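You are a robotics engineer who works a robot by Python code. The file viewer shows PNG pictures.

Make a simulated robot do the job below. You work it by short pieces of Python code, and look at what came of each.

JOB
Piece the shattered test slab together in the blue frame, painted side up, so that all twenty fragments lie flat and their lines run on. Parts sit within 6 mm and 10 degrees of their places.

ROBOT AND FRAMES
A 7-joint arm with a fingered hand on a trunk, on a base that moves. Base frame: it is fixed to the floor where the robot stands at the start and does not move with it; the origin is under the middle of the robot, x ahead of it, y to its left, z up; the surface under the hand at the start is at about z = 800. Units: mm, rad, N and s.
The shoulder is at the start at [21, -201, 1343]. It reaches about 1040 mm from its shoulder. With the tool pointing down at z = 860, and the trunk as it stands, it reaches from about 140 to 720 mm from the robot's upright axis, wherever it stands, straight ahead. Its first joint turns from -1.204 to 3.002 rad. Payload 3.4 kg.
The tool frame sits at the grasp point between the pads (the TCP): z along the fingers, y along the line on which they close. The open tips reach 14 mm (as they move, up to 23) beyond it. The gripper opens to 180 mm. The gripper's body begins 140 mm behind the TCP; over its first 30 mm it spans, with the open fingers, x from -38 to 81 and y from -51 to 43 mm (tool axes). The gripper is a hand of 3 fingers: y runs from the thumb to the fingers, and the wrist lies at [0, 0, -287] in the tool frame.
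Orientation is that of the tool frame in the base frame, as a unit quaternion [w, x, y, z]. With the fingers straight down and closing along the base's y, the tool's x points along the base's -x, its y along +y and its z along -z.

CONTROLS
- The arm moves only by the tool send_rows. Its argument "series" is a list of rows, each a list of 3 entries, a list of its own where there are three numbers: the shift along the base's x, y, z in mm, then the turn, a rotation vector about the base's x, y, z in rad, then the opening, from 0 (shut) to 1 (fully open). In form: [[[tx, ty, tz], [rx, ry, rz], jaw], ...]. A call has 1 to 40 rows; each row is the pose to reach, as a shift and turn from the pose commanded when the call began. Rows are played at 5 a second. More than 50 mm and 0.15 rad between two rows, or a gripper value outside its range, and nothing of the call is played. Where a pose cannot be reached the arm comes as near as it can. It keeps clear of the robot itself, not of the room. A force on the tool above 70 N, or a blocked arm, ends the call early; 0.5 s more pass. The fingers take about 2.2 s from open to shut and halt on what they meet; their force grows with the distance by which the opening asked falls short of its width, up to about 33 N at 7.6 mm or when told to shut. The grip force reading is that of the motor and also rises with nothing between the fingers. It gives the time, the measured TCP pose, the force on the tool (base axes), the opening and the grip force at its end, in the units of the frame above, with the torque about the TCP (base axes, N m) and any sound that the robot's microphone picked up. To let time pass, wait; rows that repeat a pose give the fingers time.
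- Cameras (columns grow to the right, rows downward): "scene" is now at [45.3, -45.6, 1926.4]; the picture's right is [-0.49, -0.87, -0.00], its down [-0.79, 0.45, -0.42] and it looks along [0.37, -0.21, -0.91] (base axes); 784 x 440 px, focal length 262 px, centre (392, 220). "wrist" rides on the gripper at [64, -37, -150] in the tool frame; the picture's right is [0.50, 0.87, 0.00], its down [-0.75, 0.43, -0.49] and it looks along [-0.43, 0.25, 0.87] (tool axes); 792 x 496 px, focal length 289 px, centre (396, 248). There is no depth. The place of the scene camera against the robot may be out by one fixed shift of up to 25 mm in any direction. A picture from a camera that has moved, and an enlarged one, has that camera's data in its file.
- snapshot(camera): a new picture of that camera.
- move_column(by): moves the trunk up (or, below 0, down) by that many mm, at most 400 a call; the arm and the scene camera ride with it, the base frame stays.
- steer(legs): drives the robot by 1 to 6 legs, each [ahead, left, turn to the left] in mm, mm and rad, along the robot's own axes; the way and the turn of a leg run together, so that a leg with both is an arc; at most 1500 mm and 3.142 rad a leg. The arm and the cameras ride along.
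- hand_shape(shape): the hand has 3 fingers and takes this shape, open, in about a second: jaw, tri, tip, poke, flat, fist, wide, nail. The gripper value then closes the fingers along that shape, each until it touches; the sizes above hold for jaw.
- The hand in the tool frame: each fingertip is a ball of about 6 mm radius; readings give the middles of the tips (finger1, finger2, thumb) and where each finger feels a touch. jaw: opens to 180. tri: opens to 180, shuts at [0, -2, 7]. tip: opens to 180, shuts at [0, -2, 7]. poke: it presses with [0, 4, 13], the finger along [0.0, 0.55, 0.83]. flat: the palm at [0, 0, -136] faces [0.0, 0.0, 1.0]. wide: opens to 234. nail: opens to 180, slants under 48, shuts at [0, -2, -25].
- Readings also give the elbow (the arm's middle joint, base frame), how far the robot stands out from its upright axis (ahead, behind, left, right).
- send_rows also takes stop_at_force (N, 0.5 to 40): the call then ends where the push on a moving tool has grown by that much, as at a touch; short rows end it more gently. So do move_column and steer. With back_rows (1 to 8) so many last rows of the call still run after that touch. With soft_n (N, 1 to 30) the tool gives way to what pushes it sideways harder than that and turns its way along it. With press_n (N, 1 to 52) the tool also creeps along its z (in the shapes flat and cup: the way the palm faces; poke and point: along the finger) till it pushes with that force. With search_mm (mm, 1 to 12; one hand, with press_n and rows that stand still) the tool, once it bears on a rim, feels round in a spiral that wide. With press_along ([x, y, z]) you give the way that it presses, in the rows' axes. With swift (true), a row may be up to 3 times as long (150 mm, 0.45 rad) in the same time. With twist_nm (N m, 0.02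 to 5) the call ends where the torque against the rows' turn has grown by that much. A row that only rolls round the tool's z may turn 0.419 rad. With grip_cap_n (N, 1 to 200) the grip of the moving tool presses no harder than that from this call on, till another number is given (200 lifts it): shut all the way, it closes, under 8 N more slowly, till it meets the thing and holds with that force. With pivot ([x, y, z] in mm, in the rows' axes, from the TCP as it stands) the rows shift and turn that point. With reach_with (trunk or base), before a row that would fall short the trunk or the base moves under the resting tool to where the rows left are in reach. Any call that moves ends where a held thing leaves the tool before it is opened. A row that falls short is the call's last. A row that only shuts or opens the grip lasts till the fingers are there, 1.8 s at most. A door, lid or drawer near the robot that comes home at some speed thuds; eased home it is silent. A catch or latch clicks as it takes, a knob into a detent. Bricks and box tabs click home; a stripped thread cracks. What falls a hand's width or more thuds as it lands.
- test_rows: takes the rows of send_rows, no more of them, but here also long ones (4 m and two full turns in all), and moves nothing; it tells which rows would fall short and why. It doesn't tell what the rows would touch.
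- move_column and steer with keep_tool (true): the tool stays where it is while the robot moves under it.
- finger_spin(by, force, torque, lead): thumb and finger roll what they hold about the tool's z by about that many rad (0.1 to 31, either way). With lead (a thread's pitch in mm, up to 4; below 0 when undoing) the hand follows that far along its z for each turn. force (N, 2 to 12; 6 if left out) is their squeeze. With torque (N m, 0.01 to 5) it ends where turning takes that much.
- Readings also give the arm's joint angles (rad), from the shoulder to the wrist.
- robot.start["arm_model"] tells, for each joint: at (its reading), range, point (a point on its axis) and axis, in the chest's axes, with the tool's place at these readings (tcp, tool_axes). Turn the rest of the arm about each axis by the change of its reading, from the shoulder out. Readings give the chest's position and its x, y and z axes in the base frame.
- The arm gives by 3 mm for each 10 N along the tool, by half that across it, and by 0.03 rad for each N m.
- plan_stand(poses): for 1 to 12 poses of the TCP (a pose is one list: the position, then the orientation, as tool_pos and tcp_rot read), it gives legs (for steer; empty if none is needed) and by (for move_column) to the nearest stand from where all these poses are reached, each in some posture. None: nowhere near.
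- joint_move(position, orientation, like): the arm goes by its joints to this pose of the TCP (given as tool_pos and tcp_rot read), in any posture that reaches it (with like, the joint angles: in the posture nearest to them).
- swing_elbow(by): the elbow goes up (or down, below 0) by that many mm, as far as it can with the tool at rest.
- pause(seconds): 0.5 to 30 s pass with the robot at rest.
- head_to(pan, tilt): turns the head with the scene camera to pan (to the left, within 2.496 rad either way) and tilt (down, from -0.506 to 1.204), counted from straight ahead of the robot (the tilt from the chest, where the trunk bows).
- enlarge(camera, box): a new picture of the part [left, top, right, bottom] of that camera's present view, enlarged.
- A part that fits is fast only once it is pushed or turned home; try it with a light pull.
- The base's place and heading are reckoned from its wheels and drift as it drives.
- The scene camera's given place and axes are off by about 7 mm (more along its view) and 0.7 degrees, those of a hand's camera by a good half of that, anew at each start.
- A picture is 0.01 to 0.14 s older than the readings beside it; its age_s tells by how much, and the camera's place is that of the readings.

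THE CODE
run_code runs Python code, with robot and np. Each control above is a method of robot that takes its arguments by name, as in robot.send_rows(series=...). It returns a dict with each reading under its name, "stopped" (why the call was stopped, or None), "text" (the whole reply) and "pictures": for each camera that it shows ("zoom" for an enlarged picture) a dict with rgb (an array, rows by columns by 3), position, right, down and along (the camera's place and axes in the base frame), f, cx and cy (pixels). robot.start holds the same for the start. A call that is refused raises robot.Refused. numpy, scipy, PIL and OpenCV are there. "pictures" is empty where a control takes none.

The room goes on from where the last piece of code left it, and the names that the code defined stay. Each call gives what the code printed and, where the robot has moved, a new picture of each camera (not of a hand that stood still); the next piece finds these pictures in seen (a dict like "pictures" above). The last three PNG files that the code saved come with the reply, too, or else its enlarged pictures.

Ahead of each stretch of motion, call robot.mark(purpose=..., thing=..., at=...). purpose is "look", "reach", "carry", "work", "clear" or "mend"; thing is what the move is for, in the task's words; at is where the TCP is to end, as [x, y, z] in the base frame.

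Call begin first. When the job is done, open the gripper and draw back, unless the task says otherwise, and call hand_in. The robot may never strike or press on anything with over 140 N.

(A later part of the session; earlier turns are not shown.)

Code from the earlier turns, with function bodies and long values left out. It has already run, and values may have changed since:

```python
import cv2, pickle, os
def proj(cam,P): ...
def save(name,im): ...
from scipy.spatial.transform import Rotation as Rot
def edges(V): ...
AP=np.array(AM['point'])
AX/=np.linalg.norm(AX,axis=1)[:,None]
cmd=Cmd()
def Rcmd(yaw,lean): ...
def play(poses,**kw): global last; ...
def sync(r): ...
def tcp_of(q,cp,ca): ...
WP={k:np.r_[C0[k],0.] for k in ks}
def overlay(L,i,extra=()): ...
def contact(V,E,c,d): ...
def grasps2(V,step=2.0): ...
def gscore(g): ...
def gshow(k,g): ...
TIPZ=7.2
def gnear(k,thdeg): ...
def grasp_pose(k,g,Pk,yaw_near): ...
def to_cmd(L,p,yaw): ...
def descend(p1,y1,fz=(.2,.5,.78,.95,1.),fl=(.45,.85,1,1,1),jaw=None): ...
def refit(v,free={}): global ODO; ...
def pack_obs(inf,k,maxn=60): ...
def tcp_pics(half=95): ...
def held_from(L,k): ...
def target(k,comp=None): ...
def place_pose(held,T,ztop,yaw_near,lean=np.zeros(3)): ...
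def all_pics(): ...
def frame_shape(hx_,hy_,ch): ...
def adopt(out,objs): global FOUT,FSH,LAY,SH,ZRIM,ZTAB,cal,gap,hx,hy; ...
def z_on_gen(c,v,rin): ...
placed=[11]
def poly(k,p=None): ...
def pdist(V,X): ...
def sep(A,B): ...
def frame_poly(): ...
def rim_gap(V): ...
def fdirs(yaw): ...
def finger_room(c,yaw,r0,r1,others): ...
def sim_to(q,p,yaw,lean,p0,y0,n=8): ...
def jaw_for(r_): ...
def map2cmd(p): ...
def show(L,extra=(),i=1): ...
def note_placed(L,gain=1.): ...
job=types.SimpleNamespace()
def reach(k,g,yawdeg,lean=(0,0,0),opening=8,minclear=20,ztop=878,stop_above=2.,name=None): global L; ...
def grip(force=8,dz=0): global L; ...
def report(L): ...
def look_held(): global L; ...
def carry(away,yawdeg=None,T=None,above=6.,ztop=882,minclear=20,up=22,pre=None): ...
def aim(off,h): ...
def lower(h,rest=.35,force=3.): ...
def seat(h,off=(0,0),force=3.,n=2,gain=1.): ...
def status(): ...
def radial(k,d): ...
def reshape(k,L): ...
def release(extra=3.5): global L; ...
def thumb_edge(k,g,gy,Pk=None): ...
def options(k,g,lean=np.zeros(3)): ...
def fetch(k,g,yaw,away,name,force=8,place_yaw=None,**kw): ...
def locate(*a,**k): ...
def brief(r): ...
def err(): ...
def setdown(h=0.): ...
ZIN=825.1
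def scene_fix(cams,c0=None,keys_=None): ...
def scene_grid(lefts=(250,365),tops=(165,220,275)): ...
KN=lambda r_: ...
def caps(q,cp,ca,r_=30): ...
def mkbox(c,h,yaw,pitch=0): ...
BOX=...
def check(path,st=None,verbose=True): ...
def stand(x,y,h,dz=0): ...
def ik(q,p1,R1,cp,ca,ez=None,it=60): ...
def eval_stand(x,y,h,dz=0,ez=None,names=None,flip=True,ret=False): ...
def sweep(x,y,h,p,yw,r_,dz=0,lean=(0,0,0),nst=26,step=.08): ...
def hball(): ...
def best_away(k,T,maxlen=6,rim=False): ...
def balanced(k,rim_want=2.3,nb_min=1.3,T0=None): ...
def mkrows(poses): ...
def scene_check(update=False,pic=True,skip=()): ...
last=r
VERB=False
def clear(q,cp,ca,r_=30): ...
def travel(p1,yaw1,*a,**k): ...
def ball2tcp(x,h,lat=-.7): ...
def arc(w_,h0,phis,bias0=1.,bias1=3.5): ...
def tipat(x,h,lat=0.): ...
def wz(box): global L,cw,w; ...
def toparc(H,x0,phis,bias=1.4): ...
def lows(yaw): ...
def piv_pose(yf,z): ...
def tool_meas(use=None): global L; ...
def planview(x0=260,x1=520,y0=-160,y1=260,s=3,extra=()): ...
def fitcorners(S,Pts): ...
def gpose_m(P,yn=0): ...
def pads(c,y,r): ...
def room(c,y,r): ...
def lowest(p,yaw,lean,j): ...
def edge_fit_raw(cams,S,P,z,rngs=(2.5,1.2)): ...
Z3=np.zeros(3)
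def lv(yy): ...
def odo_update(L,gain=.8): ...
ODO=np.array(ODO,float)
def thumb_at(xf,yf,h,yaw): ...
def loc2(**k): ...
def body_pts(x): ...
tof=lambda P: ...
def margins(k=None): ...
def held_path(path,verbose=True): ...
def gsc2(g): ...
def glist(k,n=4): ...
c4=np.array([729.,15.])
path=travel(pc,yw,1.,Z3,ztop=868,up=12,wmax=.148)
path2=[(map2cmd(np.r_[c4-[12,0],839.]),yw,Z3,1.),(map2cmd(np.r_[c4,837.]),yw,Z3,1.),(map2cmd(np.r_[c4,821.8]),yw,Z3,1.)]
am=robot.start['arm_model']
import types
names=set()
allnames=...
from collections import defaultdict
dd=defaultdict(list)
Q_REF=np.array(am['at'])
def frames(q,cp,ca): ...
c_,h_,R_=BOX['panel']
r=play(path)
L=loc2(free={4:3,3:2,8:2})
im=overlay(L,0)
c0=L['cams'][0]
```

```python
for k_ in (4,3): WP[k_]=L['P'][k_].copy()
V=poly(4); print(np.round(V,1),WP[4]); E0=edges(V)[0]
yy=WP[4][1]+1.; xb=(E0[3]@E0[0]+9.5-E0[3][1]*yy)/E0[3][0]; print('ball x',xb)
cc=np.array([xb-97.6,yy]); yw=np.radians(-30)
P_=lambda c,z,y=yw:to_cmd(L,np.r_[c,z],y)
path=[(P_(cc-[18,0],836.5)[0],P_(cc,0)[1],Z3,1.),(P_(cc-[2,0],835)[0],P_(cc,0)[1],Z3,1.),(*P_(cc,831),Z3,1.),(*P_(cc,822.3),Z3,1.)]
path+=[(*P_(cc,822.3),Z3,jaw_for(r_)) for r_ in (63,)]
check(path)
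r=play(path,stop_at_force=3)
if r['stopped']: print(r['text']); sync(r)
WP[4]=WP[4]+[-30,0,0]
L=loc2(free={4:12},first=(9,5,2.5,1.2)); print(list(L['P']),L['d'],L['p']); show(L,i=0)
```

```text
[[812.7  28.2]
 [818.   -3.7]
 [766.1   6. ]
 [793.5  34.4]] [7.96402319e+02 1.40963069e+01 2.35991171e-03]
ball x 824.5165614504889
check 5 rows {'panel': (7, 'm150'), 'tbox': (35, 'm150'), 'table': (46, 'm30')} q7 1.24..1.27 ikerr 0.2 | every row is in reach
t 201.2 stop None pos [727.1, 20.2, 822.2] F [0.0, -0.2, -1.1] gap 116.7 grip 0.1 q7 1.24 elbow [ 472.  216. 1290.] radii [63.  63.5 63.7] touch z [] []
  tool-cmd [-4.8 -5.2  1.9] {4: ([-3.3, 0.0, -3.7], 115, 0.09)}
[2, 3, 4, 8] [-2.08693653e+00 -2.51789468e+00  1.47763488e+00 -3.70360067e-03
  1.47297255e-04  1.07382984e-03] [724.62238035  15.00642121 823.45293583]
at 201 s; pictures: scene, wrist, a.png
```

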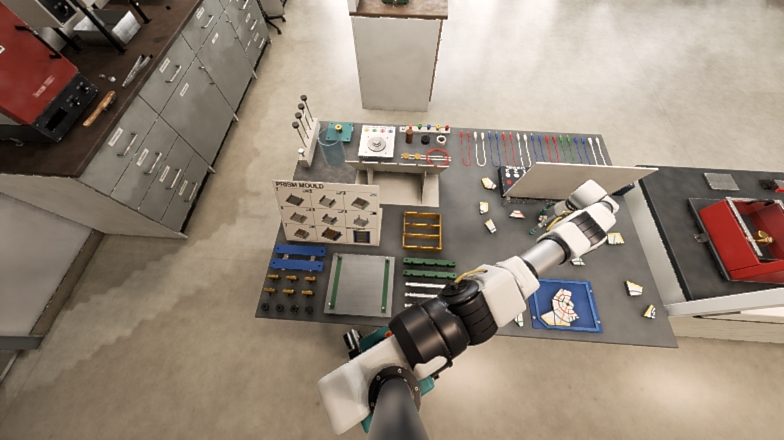

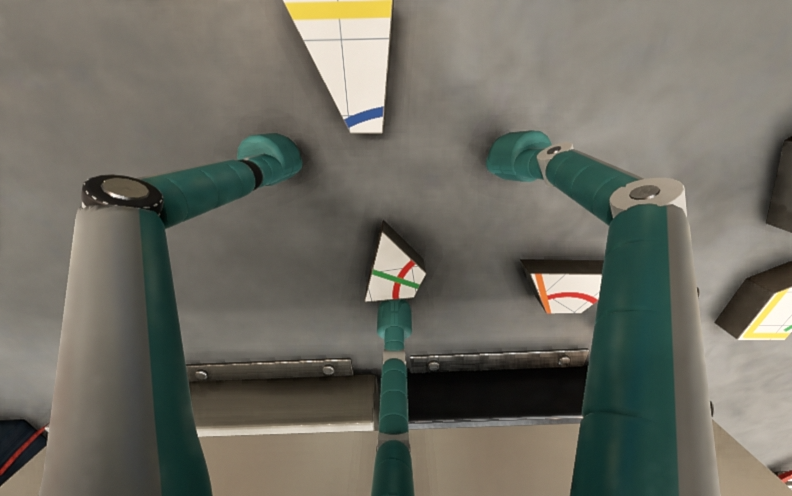

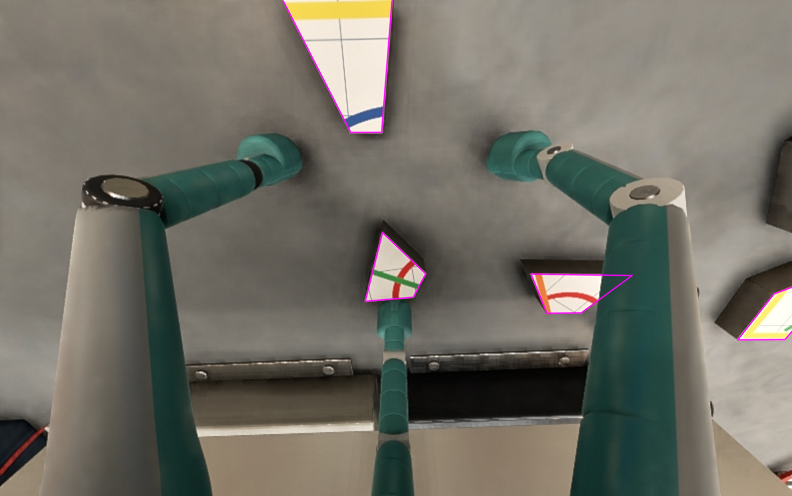

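```python
WP[4]=L['P'][4].copy(); g=gnear(4,14); job.k=4; job.g=g; job.lean=np.zeros(3); job.name='slab fragment 4'
yw2=np.radians(-23); cc=np.array([737,13.5])
p1,y1=to_cmd(L,np.r_[cc,822.],yw2); p0=cmd.p.copy(); y0=cmd.yaw
path=[(p0+f_*(p1-p0),y0+f_*(y1-y0),Z3,jaw_for(63+f_*(28.5-63))) for f_ in (.2,.4,.6,.8,1.)]
m,ok=check(path); assert ok and m>12
r=play(path)
WP[4]=WP[4]+[-22.5,0,0]
L=loc2(free={4:12},first=(9,5,2.5,1.2)); print(list(L['P']),L['d'],L['p']); show(L)
gp,gy=grasp_pose(4,g,L['P'][4],L['yaw']); print('to grip',np.round(gp-L['p'],2),'%.1f deg'%np.degrees(gy-L['yaw']))
```

```text
check 5 rows {'panel': (22, 'f150'), 'tbox': (68, 'm150'), 'table': (44, 'm150')} q7 1.10..1.21 ikerr 0.3 | every row is in reach
t 202.8 stop None pos [741.2, 19.2, 819.8] F [1.3, 0.2, 0.1] gap 43.9 grip 0.1 q7 1.10 elbow [ 477.  231. 1251.] radii [26.4 27.6 27.7] touch z [] []
  tool-cmd [-3.8 -6.2  0.9] {4: ([-3.2, -0.9, 1.8], 115, 0.1)}
[2, 3, 4, 8] [-6.93737269e-01 -1.15228756e-01  1.62584658e+00 -4.59786907e-03
  1.59269629e-03  6.09516406e-04] [737.97964097  12.57701813 821.05821974]
to grip [1.51 2.76 0.76] 5.4 deg
at 203 s; pictures: scene, wrist, a.png
```

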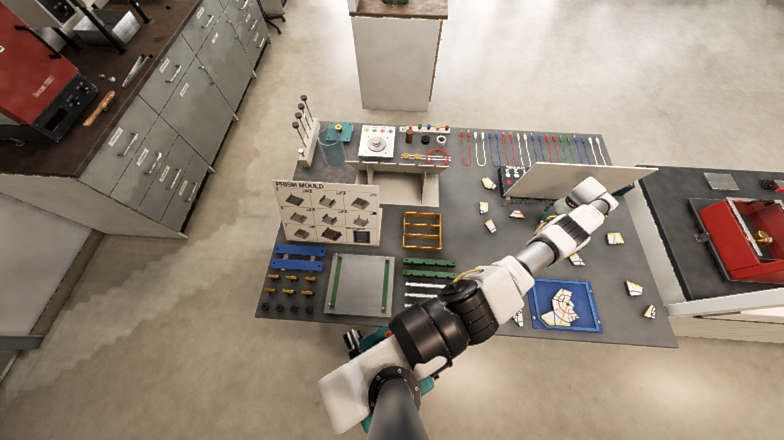

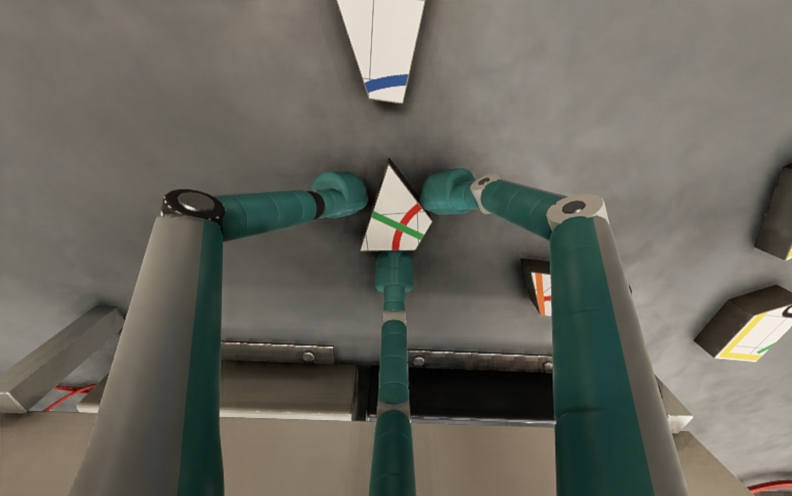

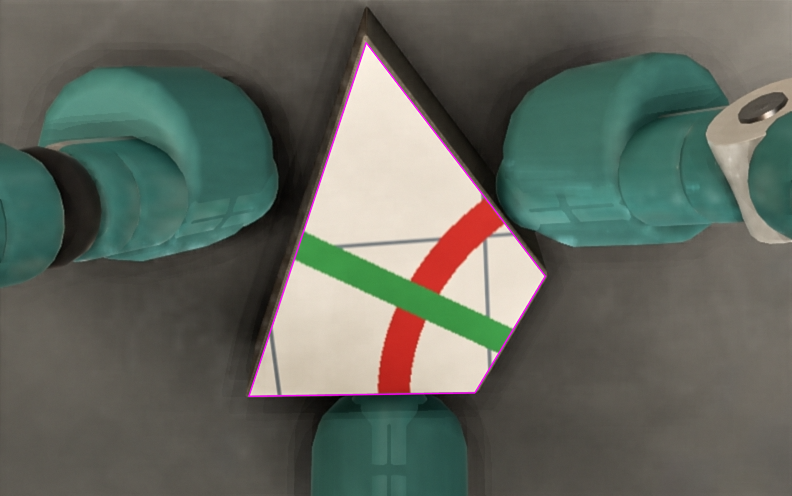

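```python
def grip(force=7,dz=0,bias=.8):
    global L
    k,g=job.k,job.g; WP[k]=L['P'][k].copy(); gp,gy=grasp_pose(k,g,WP[k],L['yaw']); gp[:2]-=bias*fdirs(gy)[2]; pc,yc=to_cmd(L,gp+[0,0,dz],gy)
    assert np.linalg.norm(pc-cmd.p)<9 and abs(yc-cmd.yaw)<.15
    r=play([(pc,yc,cmd.lean,cmd.jaw),(pc,yc,cmd.lean,0.)],grip_cap_n=force)
    L=loc2(free={k:4},first=(5,2.5,1.2)); show(L); WP[k]=L['P'][k].copy(); job.held=held_from(L,k); print('held',np.round(job.held[1],2),'depth %.1f'%(TIPZ-job.held[1][2])); job.mg=margins()
def look_held():
    global L
    L=locate(all_pics(),held=job.held,free={j:1.5 for j in placed if np.linalg.norm(WP[j][:2]-job.T[:2])<75},sp=2.,first=(5,2.5,1.2),verbose=VERB)
    job.held=L['held']; note_placed(L); report(L); show(L,[(poly(job.k,job.T),L['Z'][job.k])]); print('  seen',{j:f[1]['n'] for j,f in L['fits'].items()},'d',np.round(L['d'][:3],1),'tilt',np.round(L['TL'][job.k],1))
def good_grip(mm=4.): return len(job.mg)==3 and all(x is not None and x[1]>=mm for x in job.mg) and 4<TIPZ-job.held[1][2]<7.8
reshape(4,L); grip(7)
if good_grip():
    T=balanced(4,T0=target(4)); aw=best_away(4,T)
    ODO_FRAME=ODO.copy()
    VIA=(520,-75); carry(aw,T=T,above=4.,ztop=862,up=24,minclear=10); margins(); print(hball())
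```

```text
reshape 4 [[-0.1, 0.04], [-0.01, -0.03], [0.02, -0.06], [-0.07, 0.01]]
t 205.1 stop None pos [741.0, 22.8, 821.0] F [-0.1, 0.4, -0.3] gap 28.7 grip 7.0 q7 1.03 elbow [ 476.  224. 1270.] radii [20.  22.6 19.5] touch z [6.8, 6.9, 6.7] []
  tool-cmd [-5.2 -5.2  1.4] {4: ([0.2, 2.7, -1.0], 107, 0.08)}
held [ 0.27 -1.4   2.25] depth 5.0
contacts (edge, margin, off face) [(2, 11.2, 0.1), (0, 7.4, 1.1), (1, 25.6, 0.3)]
balanced [ 0.5  -0.97  0.06] {11: 1.88, 19: 1.31} rim []
away [ 0.4 -4. ] [4.8 3.  2.2]
check 12 rows {'panel': (19, 'cross'), 'table': (52, 'm30')} q7 -0.12..1.06 ikerr 0.1 | every row is in reach
t 209.1 stop None pos [370.6, -63.4, 846.4] F [0.0, 0.4, -0.1] gap 28.3 grip 7.1 q7 -0.12 elbow [ 402.  179. 1420.] radii [20.  21.7 19.5] touch z [6.8, 7.2, 6.6] []
  off target [-0.44 -3.33] 0.93 deg above seat 19.8 gaps(paint) {11: 5.63, 19: 3.9} rim [] ball over neighbours 8.9
  seen {6: 149, 7: 74, 8: 121, 9: 116, 10: 141, 11: 80, 13: 110, 14: 132, 15: 182, 17: 54, 18: 88, 19: 46, 'F': 329, 1: 117, 4: 103} d [ 1.   1.1 -1.4] tilt [0.3 0.3]
contacts (edge, margin, off face) [(2, 11.4, 0.7), (0, 8.0, 0.7), (1, 25.8, 0.3)]
[np.float64(10.667007882322878), np.float64(10.892800970352596), -9]
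at 209 s; pictures: scene, wrist, a.png
```

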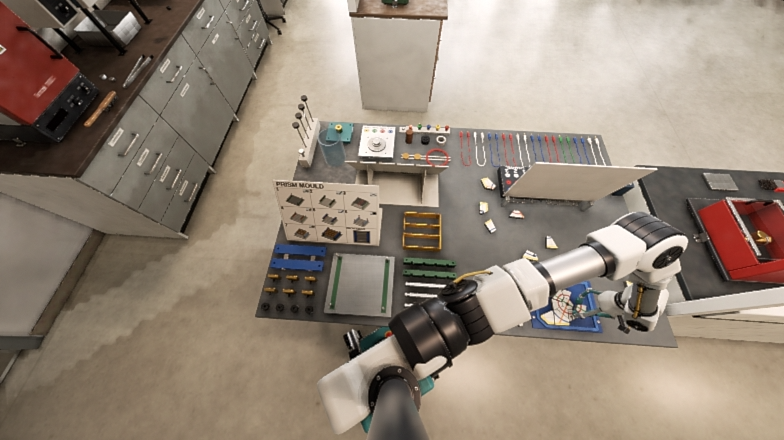

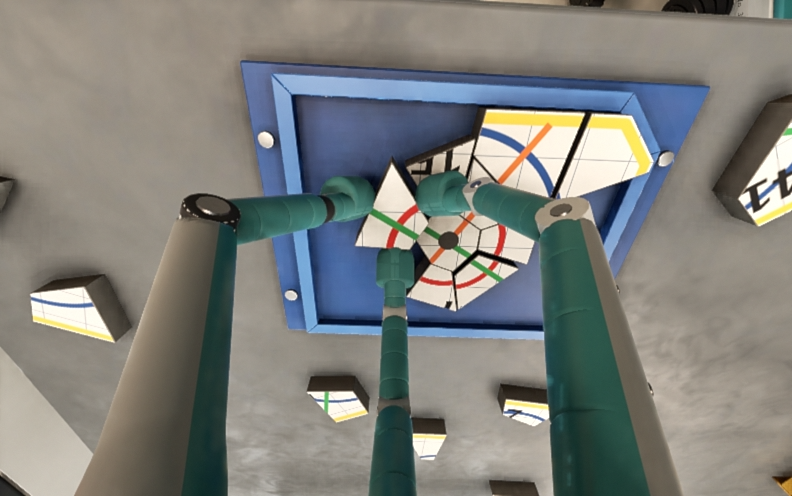

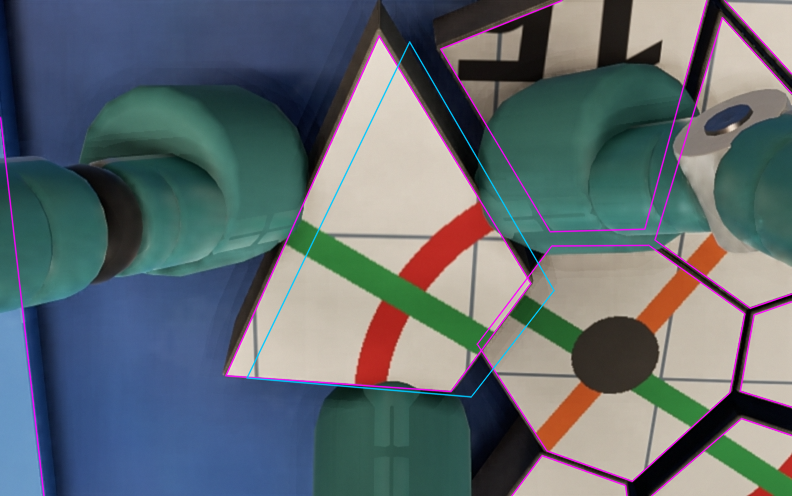

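```python
def drop(hx=.3,rest=.2,tol=.7):
    h=max(hball()); lower(h+hx+.8,rest=rest)
    if last['stopped']: return False
    if err()[0]>tol or err()[1]>.8 or L['Z'][job.k]-ZIN>h+hx+1.5: seat(h+hx)
    if not last['stopped'] and err()[0]<tol+.15 and err()[1]<1.: release(); status(); return True
    print('NOT RELEASED'); return False
drop(rest=.1)
```

```text
t 210.5 stop None pos [371.4, -58.6, 839.3] F [1.0, -0.1, -0.2] gap 28.3 grip 7.0 q7 -0.17 elbow [ 420.  186. 1407.] radii [20.  21.7 19.5] touch z [7.3, 6.8, 7.5] []
  off target [0.59 0.32] -0.15 deg above seat 11.7 gaps(paint) {11: 1.99, 19: 1.14} rim [] ball over neighbours 0.9
  seen {6: 150, 7: 75, 8: 118, 9: 107, 10: 137, 11: 78, 13: 109, 14: 133, 15: 180, 17: 50, 18: 65, 19: 45, 'F': 347, 1: 116, 4: 105} d [ 0.8  0.5 -1.6] tilt [0.1 0.2]
t 211.6 stop None pos [371.4, -58.7, 839.5] F [-0.1, 0.0, -0.6] gap 44.0 grip 0.0 q7 -0.16 elbow [ 420.  186. 1407.] radii [28.4 29.6 28.2] touch z [] []
  on release moved [-0.36 -2.27  2.36] tilt [-0.4 -0.3]
  off target [ 0.23 -1.94] 2.20 deg above seat -0.4 gaps(paint) {11: 4.41, 19: 3.02} rim [] ball over neighbours 1.4
{11: ([1.3, 0.6], 0.3), 13: ([0.3, -0.4], -0.2), 7: ([0.5, -0.2], 0.8), 19: ([0.5, -1.1], 1.3), 17: ([1.3, -0.4], 0.4), 6: ([0.1, 1.0], 0.2), 14: ([0.4, -1.5], 0.9), 1: ([4.2, 1.5], -1.1), 4: ([0.9, -2.6], 2.3)}
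at 212 s; pictures: scene, wrist, a.png
```

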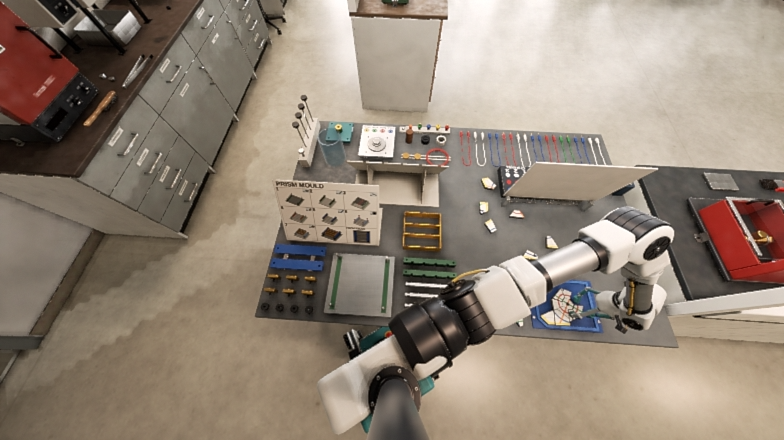

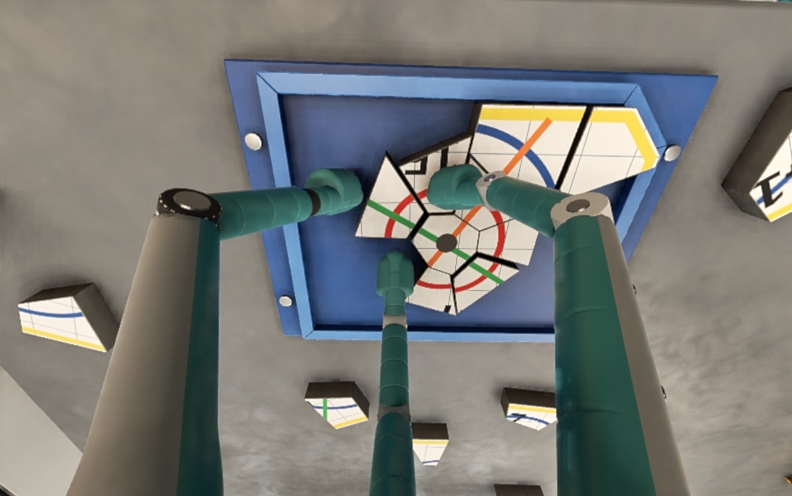

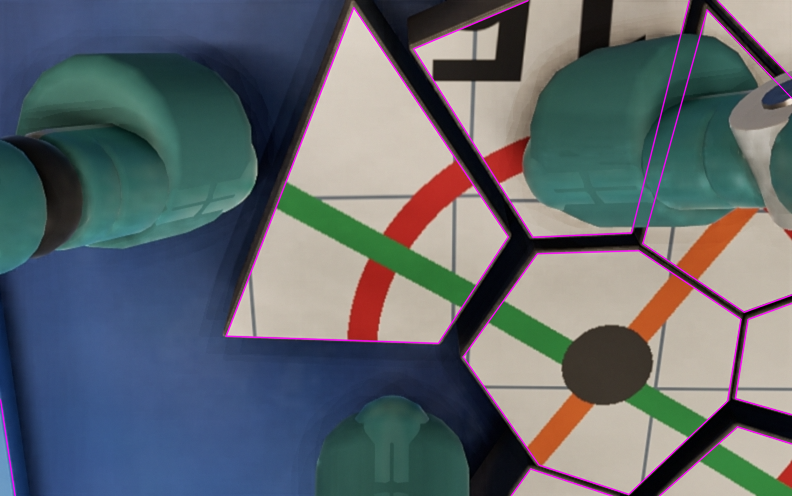

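```python
g=gnear(3,57); gp,gy=grasp_pose(3,g,WP[3],np.radians(-93)); print(gp,np.degrees(gy),thumb_edge(3,g,gy))
def try_pose(p,yaw,lean,r_,n=8,via=None):
    qq=np.array(last['joint angles']); cp_,ca_=np.array(last['chest position']),np.array(last['chest axes']); p1=map2cmd(np.array(p,float))
    for f_ in np.arange(1,n+1)/n: qq,er,el=ik(qq,cmd.p+f_*(p1-cmd.p),Rcmd(cmd.yaw+f_*(yaw-cmd.yaw),f_*np.array(lean)).as_matrix(),cp_,ca_)
    cl=clear(qq,cp_,ca_,r_); return sorted((v[0],k,v[1]) for k,v in cl.items() if k!='table')[:2],round(er,1),np.round(qq,2).tolist()
for xx in (750,765,779):
    for ld in (0,4,6,8,10): print(xx,ld,try_pose([xx,gp[1],822],gy,[0,-np.radians(ld),0],32))
```

```text
[780.55253106 132.24080166 821.82046287] -92.71463707611615 [3, 1, 2]
750 0 ([(10, 'panel', 'cross'), (25, 'legL', 'm30')], np.float64(0.0), [-1.08, 1.91, -0.63, 1.08, 0.28, 0.66, 2.3])
750 4 ([(29, 'panel', 'palm'), (31, 'legL', 'm30')], np.float64(0.0), [-0.95, 1.91, -0.74, 1.19, 0.37, 0.55, 2.19])
750 6 ([(33, 'legL', 'm30'), (37, 'panel', 'palm')], np.float64(0.0), [-0.89, 1.9, -0.78, 1.24, 0.42, 0.49, 2.12])
750 8 ([(36, 'legL', 'm30'), (45, 'panel', 'palm')], np.float64(0.0), [-0.82, 1.89, -0.83, 1.29, 0.47, 0.43, 2.05])
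750 10 ([(38, 'legL', 'm30'), (49, 'panel', 'f30')], np.float64(0.0), [-0.74, 1.88, -0.88, 1.34, 0.53, 0.38, 1.96])
765 0 ([(-5, 'panel', 'cross'), (12, 'legL', 'm30')], np.float64(0.2), [-1.11, 1.81, -0.43, 0.94, -0.02, 0.74, 2.49])
765 4 ([(15, 'panel', 'palm'), (17, 'legL', 'm30')], np.float64(0.0), [-1.03, 1.89, -0.65, 1.11, 0.32, 0.59, 2.25])
765 6 ([(19, 'legL', 'm30'), (23, 'panel', 'palm')], np.float64(0.0), [-0.96, 1.89, -0.7, 1.17, 0.36, 0.53, 2.19])
765 8 ([(22, 'legL', 'm30'), (30, 'panel', 'palm')], np.float64(0.0), [-0.89, 1.88, -0.75, 1.22, 0.41, 0.47, 2.12])
765 10 ([(24, 'legL', 'm30'), (34, 'panel', 'f30')], np.float64(0.0), [-0.82, 1.87, -0.8, 1.27, 0.47, 0.41, 2.04])
779 0 ([(-12, 'panel', 'cross'), (6, 'legL', 'm30')], np.float64(13.2), [-1.11, 1.78, -0.35, 0.88, -0.15, 0.76, 2.56])
779 4 ([(1, 'panel', 'palm'), (4, 'legL', 'm30')], np.float64(0.0), [-1.11, 1.88, -0.55, 1.03, 0.26, 0.63, 2.31])
779 6 ([(6, 'legL', 'm30'), (9, 'panel', 'palm')], np.float64(0.1), [-1.04, 1.88, -0.61, 1.09, 0.32, 0.57, 2.24])
779 8 ([(8, 'legL', 'm30'), (16, 'panel', 'palm')], np.float64(0.0), [-0.97, 1.87, -0.67, 1.14, 0.36, 0.51, 2.18])
779 10 ([(11, 'legL', 'm30'), (20, 'panel', 'f30')], np.float64(0.0), [-0.89, 1.86, -0.72, 1.2, 0.41, 0.45, 2.11])
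at 212 s; pictures: none, as the robot has not moved
```

```python
job.k=3; job.g=g; job.lean=np.zeros(3); job.name='slab fragment 3'
ln6=np.array([0,-np.radians(6),0]); cc=np.array([762.,gp[1]-.6]); pc=map2cmd(np.r_[cc,821.5]); j38=jaw_for(38)
print(np.round(pdist(poly(3),cc+44*fdirs(gy))-12,1))
path=travel(pc+[-3,0,25],gy,j38,ln6,ztop=868,up=12)+[(pc+[0,0,18],gy,ln6,j38)]
print([round(lowest(*x)) for x in path]); m,ok=check(path+[(pc,gy,ln6,j38)]); assert ok and m>10
robot.mark(purpose='reach',thing=job.name,at=pc.tolist()); r=play(path)
L=loc2(free={3:3}); print(list(L['P']),L['d'],L['p']); show(L,i=0); WP[3]=L['P'][3].copy()
```

```text
[ 2.8  5.7 32.8]
[830, 839, 844, 848, 851, 853, 853, 853, 851, 847, 843, 838, 832, 827, 820]
check 16 rows {'panel': (23, 'palm'), 'legL': (20, 'm30'), 'tbox': (73, 'm30'), 'table': (39, 'm270')} q7 -0.16..2.04 ikerr 0.3 | every row is in reach
t 215.1 stop None pos [764.6, 136.0, 838.4] F [0.2, 0.0, 0.0] gap 64.8 grip 0.1 q7 2.00 elbow [ 540.  293. 1410.] radii [38.5 38.1 39.4] touch z [] []
  tool-cmd [-2.7 -5.2  1.5] {3: ([0.9, 0.4, -0.3], 133, 0.11)}
[3, 9, 10, 20] [-1.12343792e+00 -1.97685759e+00  1.19014336e+00 -1.19743357e-03
  2.99892227e-05  9.45989895e-04] [761.03373121 130.48316931 839.51416948]
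at 215 s; pictures: scene, wrist, a.png
```

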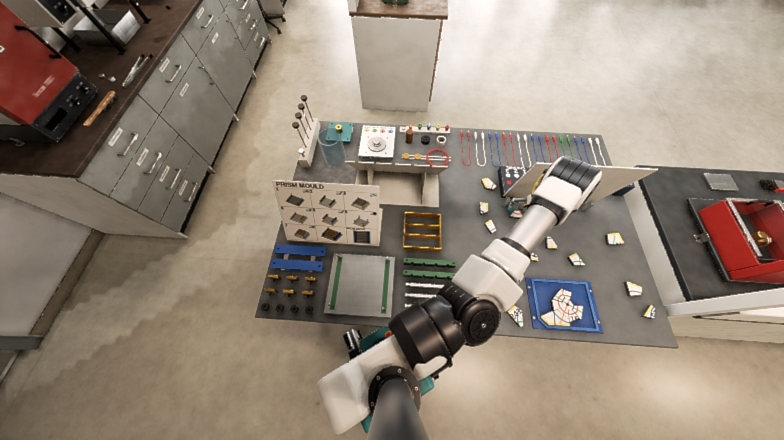

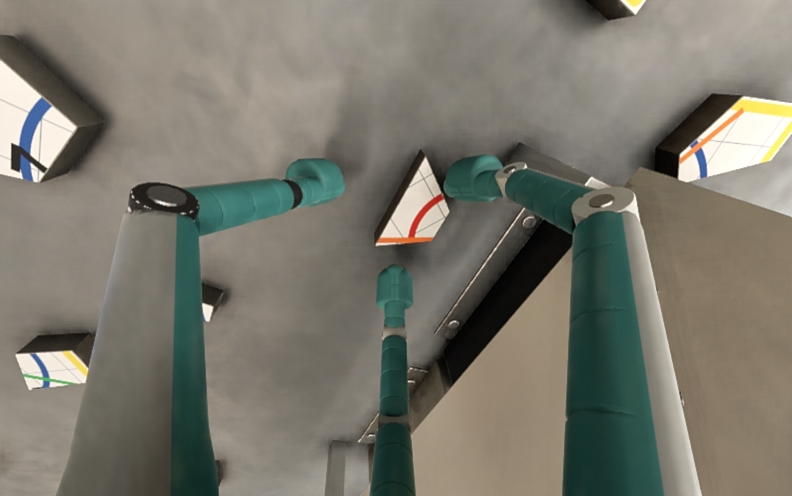

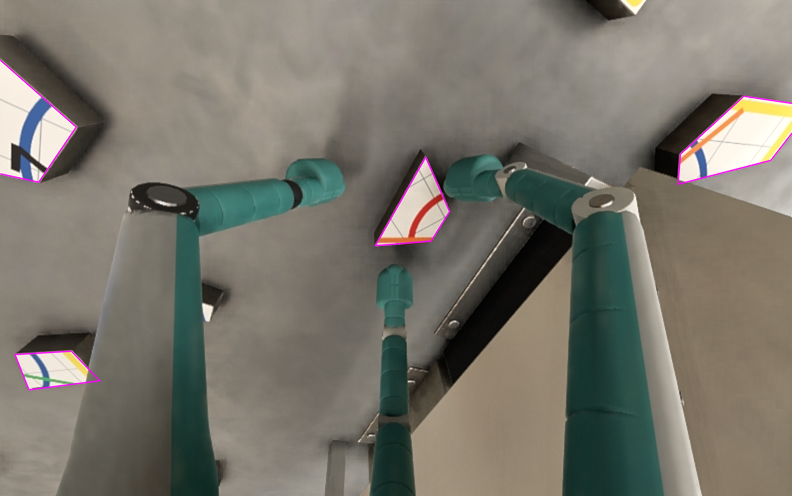

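```python
gp,gy=grasp_pose(3,g,WP[3],L['yaw'])
best=max((np.min(pdist(poly(3),np.array([763.5,y_])+44.3*fdirs(gy))-12),y_) for y_ in np.arange(128,138,.25)); print(best)
cc=np.array([763.5,best[1]]); P_=lambda c,z:to_cmd(L,np.r_[c,z],gy)
path=[(*P_(cc,835),ln6,j38),(*P_(cc,827),ln6,j38),(*P_(cc,821.7),ln6,j38)]
path+=[(*P_(cc+f_*np.array([-31.5,gp[1]-cc[1]]),821.7),ln6*(1-f_**1.5),jaw_for(38-f_*10.5)) for f_ in (.15,.45,.8,1.)]
m,ok=check(path); assert ok and m>10
r=play(path[:3],stop_at_force=3); assert not r['stopped']
r=play(path[3:])
WP[3]=WP[3]+[732+7.6-gp[0],0,0]
L=loc2(free={3:8},first=(9,5,2.5,1.2)); print(list(L['P']),L['d'],L['p']); show(L)
gp,gy=grasp_pose(3,g,L['P'][3],L['yaw']); print('to grip',np.round(gp-L['p'],2),'%.1f deg'%np.degrees(gy-L['yaw']))
```

```text
(np.float64(4.690328965069391), np.float64(133.75))
check 7 rows {'panel': (21, 'palm'), 'legL': (18, 'm30'), 'tbox': (71, 'm30'), 'table': (40, 'm270')} q7 2.03..2.09 ikerr 0.2 | every row is in reach
t 217.3 stop None pos [763.8, 138.6, 820.9] F [0.1, 0.4, -0.2] gap 64.8 grip 0.0 q7 2.08 elbow [ 532.  282. 1393.] radii [38.5 38.1 39.4] touch z [] []
t 218.7 stop None pos [731.9, 136.4, 820.8] F [-0.4, 0.5, 0.5] gap 42.3 grip 0.0 q7 2.19 elbow [ 538.  286. 1392.] radii [28.9 27.4 27.8] touch z [] []
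  tool-cmd [-4.5 -5.4  1.5] {3: ([-10.8, -0.5, 1.0], 145, 0.19)}
[2, 3, 8, 9, 10, 20] [-9.53808414e-01 -1.33506405e+00  1.89944909e+00  6.61295050e-04
 -2.21704925e-04 -9.13454214e-05] [730.21012739 132.27620282 821.72222111]
to grip [-1.39 -0.04  0.1 ] 0.8 deg
at 219 s; pictures: scene, wrist, a.png
```

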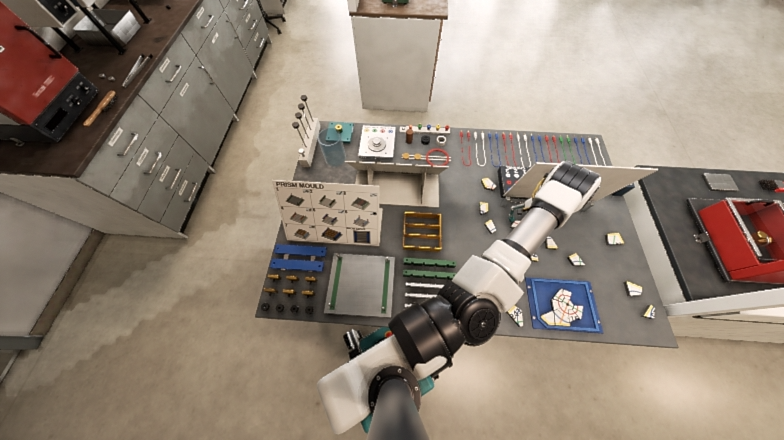

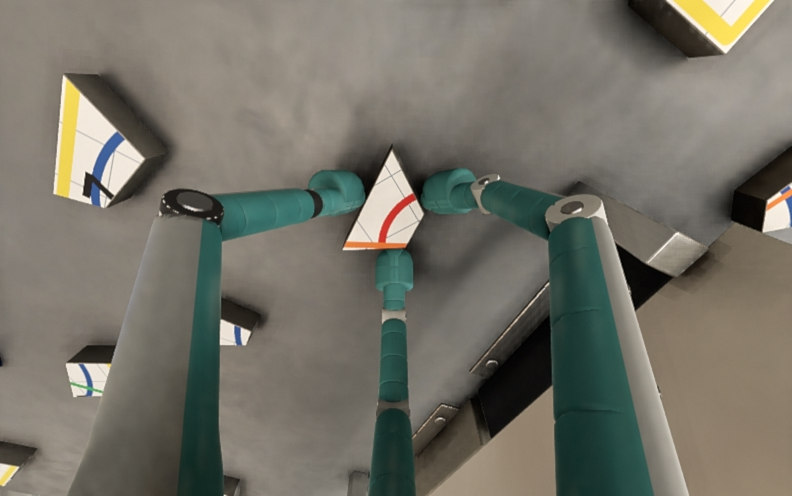

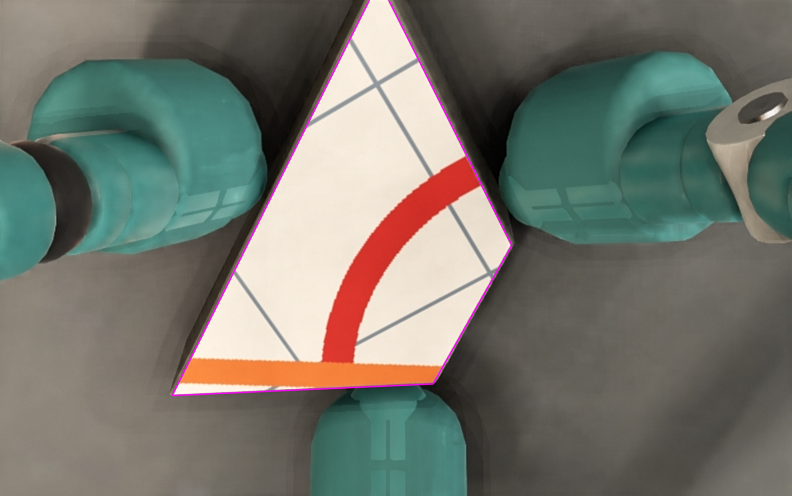

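```python
reshape(3,L); grip(7)
if good_grip():
    T=balanced(3,T0=target(3)); aw=best_away(3,T)
    carry(aw,yawdeg=np.degrees(cmd.yaw)+126,T=T,above=6.,ztop=862,up=24,minclear=10); margins(); print(hball())
```

```text
reshape 3 [[-0.36, 0.33], [-0.06, -0.13], [-0.05, -0.05], [-0.08, -0.11]]
t 220.3 stop None pos [731.4, 136.6, 820.4] F [-0.1, 0.5, -1.0] gap 31.9 grip 5.9 q7 2.21 elbow [ 534.  280. 1395.] radii [21.9 23.3 21.8] touch z [6.4, 7.1, 6.6] []
  tool-cmd [-4.7 -5.6  0.3] {3: ([1.0, -0.5, -0.8], 130, 0.1)}
held [ 0.39 -3.77  0.61] depth 6.6
contacts (edge, margin, off face) [(3, 6.5, 0.8), (1, 9.1, 0.7), (2, 31.3, 0.6)]
balanced [ 1.41 -0.77  0.14] {11: 2.27, 13: 1.42, 4: 1.29} rim []
away [ 3.5 -4.9] [4.3 2.9 2.2]
check 21 rows {'panel': (24, 'cross'), 'legL': (52, 'f30'), 'table': (51, 'm30')} q7 -0.85..2.22 ikerr 0.3 | every row is in reach
t 225.7 stop None pos [409.6, -58.2, 847.7] F [-0.2, -0.2, -0.8] gap 33.0 grip 7.5 q7 -0.83 elbow [ 374.  170. 1434.] radii [21.9 23.3 21.8] touch z [7.1, 7.1, 7.6] []
  off target [ 2.52 -3.83] 0.25 deg above seat 22.2 gaps(paint) {11: 7.25, 13: 4.08, 4: 4.46} rim [] ball over neighbours 9.5
  seen {4: 82, 6: 45, 7: 120, 9: 159, 10: 68, 11: 94, 13: 41, 14: 67, 17: 87, 19: 55, 'F': 351, 1: 74, 3: 127} d [ 0.1  1.7 -1.1] tilt [-0.2  0.8]
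contacts (edge, margin, off face) [(3, 6.0, 0.1), (1, 8.4, 0.4), (2, 31.5, 0.7)]
[np.float64(12.456398844918908), np.float64(12.62089235999099), -9]
at 226 s; pictures: scene, wrist, a.png
```

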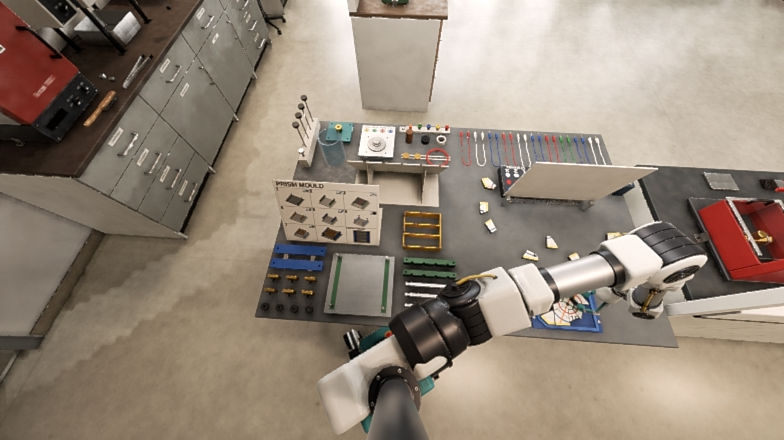

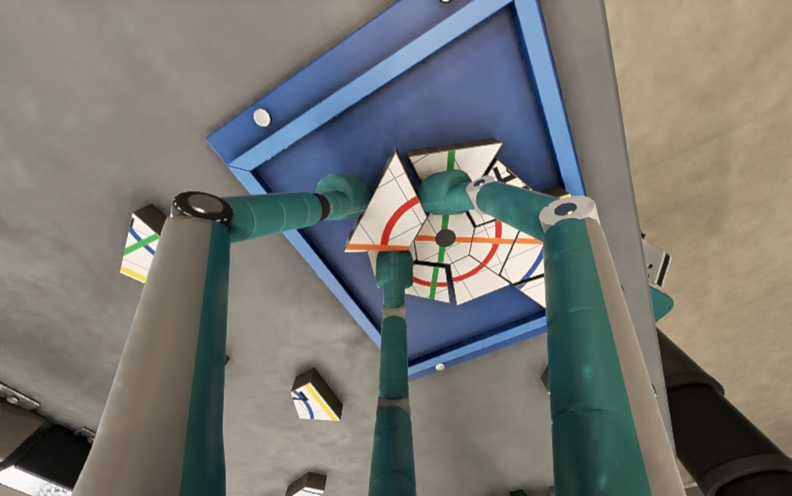

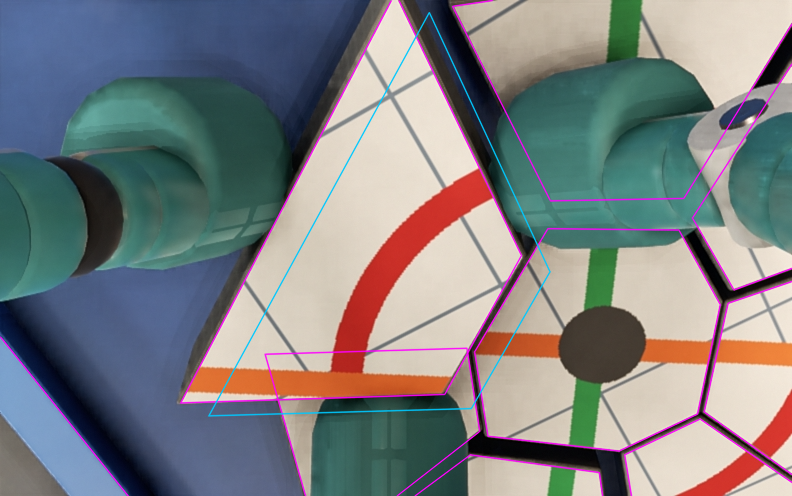

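```python
def lower(h,rest=.35,force=3.,cap=None):
    p1,y1=aim(job.away,h); p2,y2=aim(job.away*rest,h); p0=cmd.p; dz=p0[2]-p1[2]; ln=cmd.lean; j=cmd.jaw
    n=max(2,int(np.ceil(dz/4.5))); path=[(np.r_[p0[:2]+min(1,(i+1)*.9)*(p1-p0)[:2],p0[2]-dz*(i+1)/n*(1 if i else .5)],cmd.yaw+min(1,(i+1)*.7)*(y1-cmd.yaw),ln,j) for i in range(n)]
    if rest<1: path[-1]=(p1+.3*(p2-p1),y1,ln,j); path.append((p2,y2,ln,j))
    kw={} if cap is None else dict(grip_cap_n=cap)
    r=play(path,stop_at_force=force,**kw)
    if r['stopped']: print(r['text']); sync(r)
    look_held()
job.T=target(3)+[.9,-.2,0]; h=max(hball()); x0_=job.held[1].copy()
lower(h+.8,rest=.15,cap=3); print('moved in hand',np.round(job.held[1]-x0_,2)); margins()
```

```text
t 226.8 stop None pos [406.1, -55.8, 840.5] F [0.2, -0.5, -0.8] gap 33.5 grip 3.4 q7 -0.88 elbow [ 384.  170. 1426.] radii [22.9 23.3 23.6] touch z [6.8, 6.9, 7.2] []
  off target [ 1.   -1.64] 0.36 deg above seat 14.2 gaps(paint) {11: 3.91, 13: 2.26, 4: 2.37} rim [] ball over neighbours 1.5
  seen {4: 86, 6: 44, 7: 120, 9: 158, 10: 82, 11: 74, 13: 38, 14: 70, 17: 88, 19: 56, 'F': 345, 1: 76, 3: 129} d [0.2 0.7 0.4] tilt [-0.   0.2]
moved in hand [ 0.38 -0.89 -0.03]
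contacts (edge, margin, off face) [(3, 5.2, 0.3), (1, 7.4, 0.9), (2, 30.5, -0.4)]
at 227 s; pictures: scene, wrist, a.png
```

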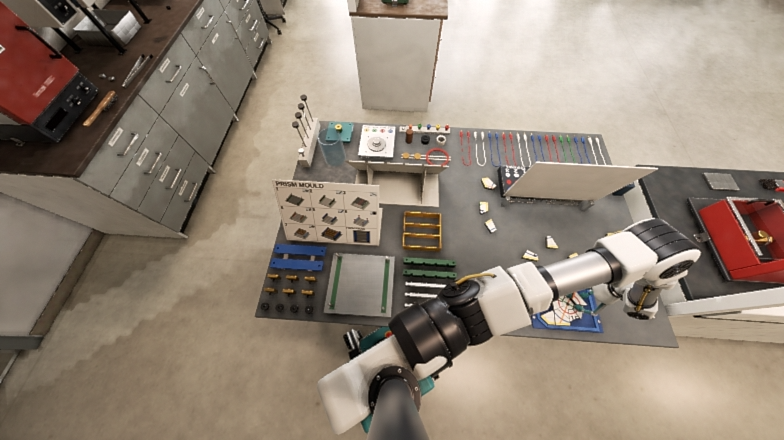

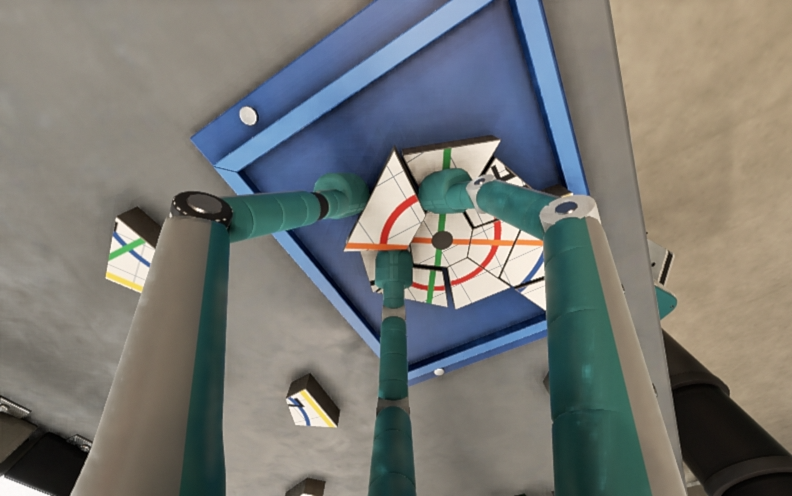

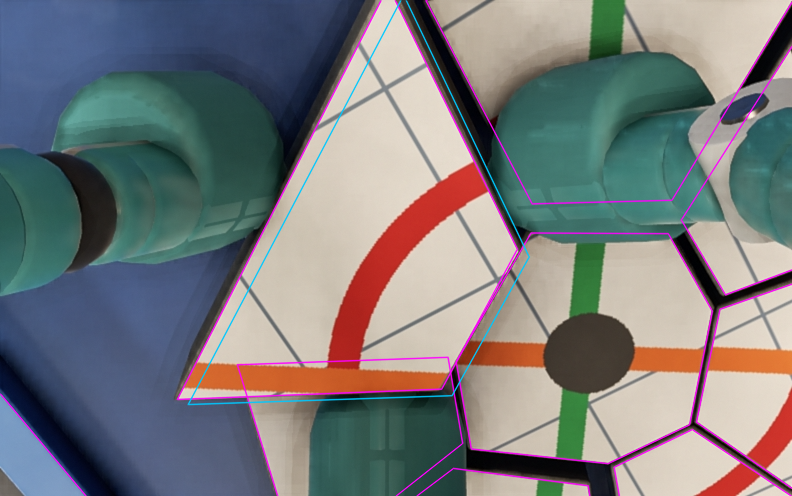

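```python
seat(h+.1,off=(-.2,.3))
if not last['stopped'] and err()[0]<1. and err()[1]<1.: release(extra=2.5); status()
```

```text
shift [-1.18  1.94 -1.44]
t 227.7 stop None pos [404.5, -53.8, 839.3] F [-0.8, -1.1, -0.7] gap 33.9 grip 3.0 q7 -0.95 elbow [ 393.  175. 1424.] radii [22.9 23.3 23.6] touch z [7.4, 7.5, 7.6] []
  off target [-0.45  0.51] 0.19 deg above seat 12.9 gaps(paint) {11: 1.37, 13: 0.98, 4: 0.99} rim [] ball over neighbours 0.1
  seen {4: 84, 6: 47, 7: 121, 9: 158, 10: 88, 11: 61, 13: 36, 14: 72, 17: 89, 19: 57, 'F': 336, 1: 74, 3: 132} d [0.4 1.2 0.9] tilt [-0.3 -0. ]
t 228.7 stop None pos [404.4, -54.0, 839.7] F [0.7, 0.0, -1.3] gap 42.1 grip 0.1 q7 -0.94 elbow [ 394.  175. 1424.] radii [27.  26.  28.2] touch z [] []
  on release moved [-0.07  0.31  0.82] tilt [-0.6  0.9]
  off target [-0.52  0.83] 1.00 deg above seat 0.2 gaps(paint) {11: 0.92, 13: 1.25, 4: 1.33} rim [] ball over neighbours 0.1
{11: ([0.9, 1.0], 0.5), 13: ([0.2, 0.5], 0.9), 7: ([0.1, 0.2], 0.8), 19: ([0.2, -0.8], 1.4), 17: ([0.9, -0.1], 0.3), 6: ([0.1, 1.2], 0.3), 14: ([0.3, -1.2], 0.9), 1: ([3.9, 1.8], -1.2), 4: ([0.3, -2.2], 2.1), 3: ([0.2, 1.0], 1.0)}
at 229 s; pictures: scene, wrist, a.png
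```

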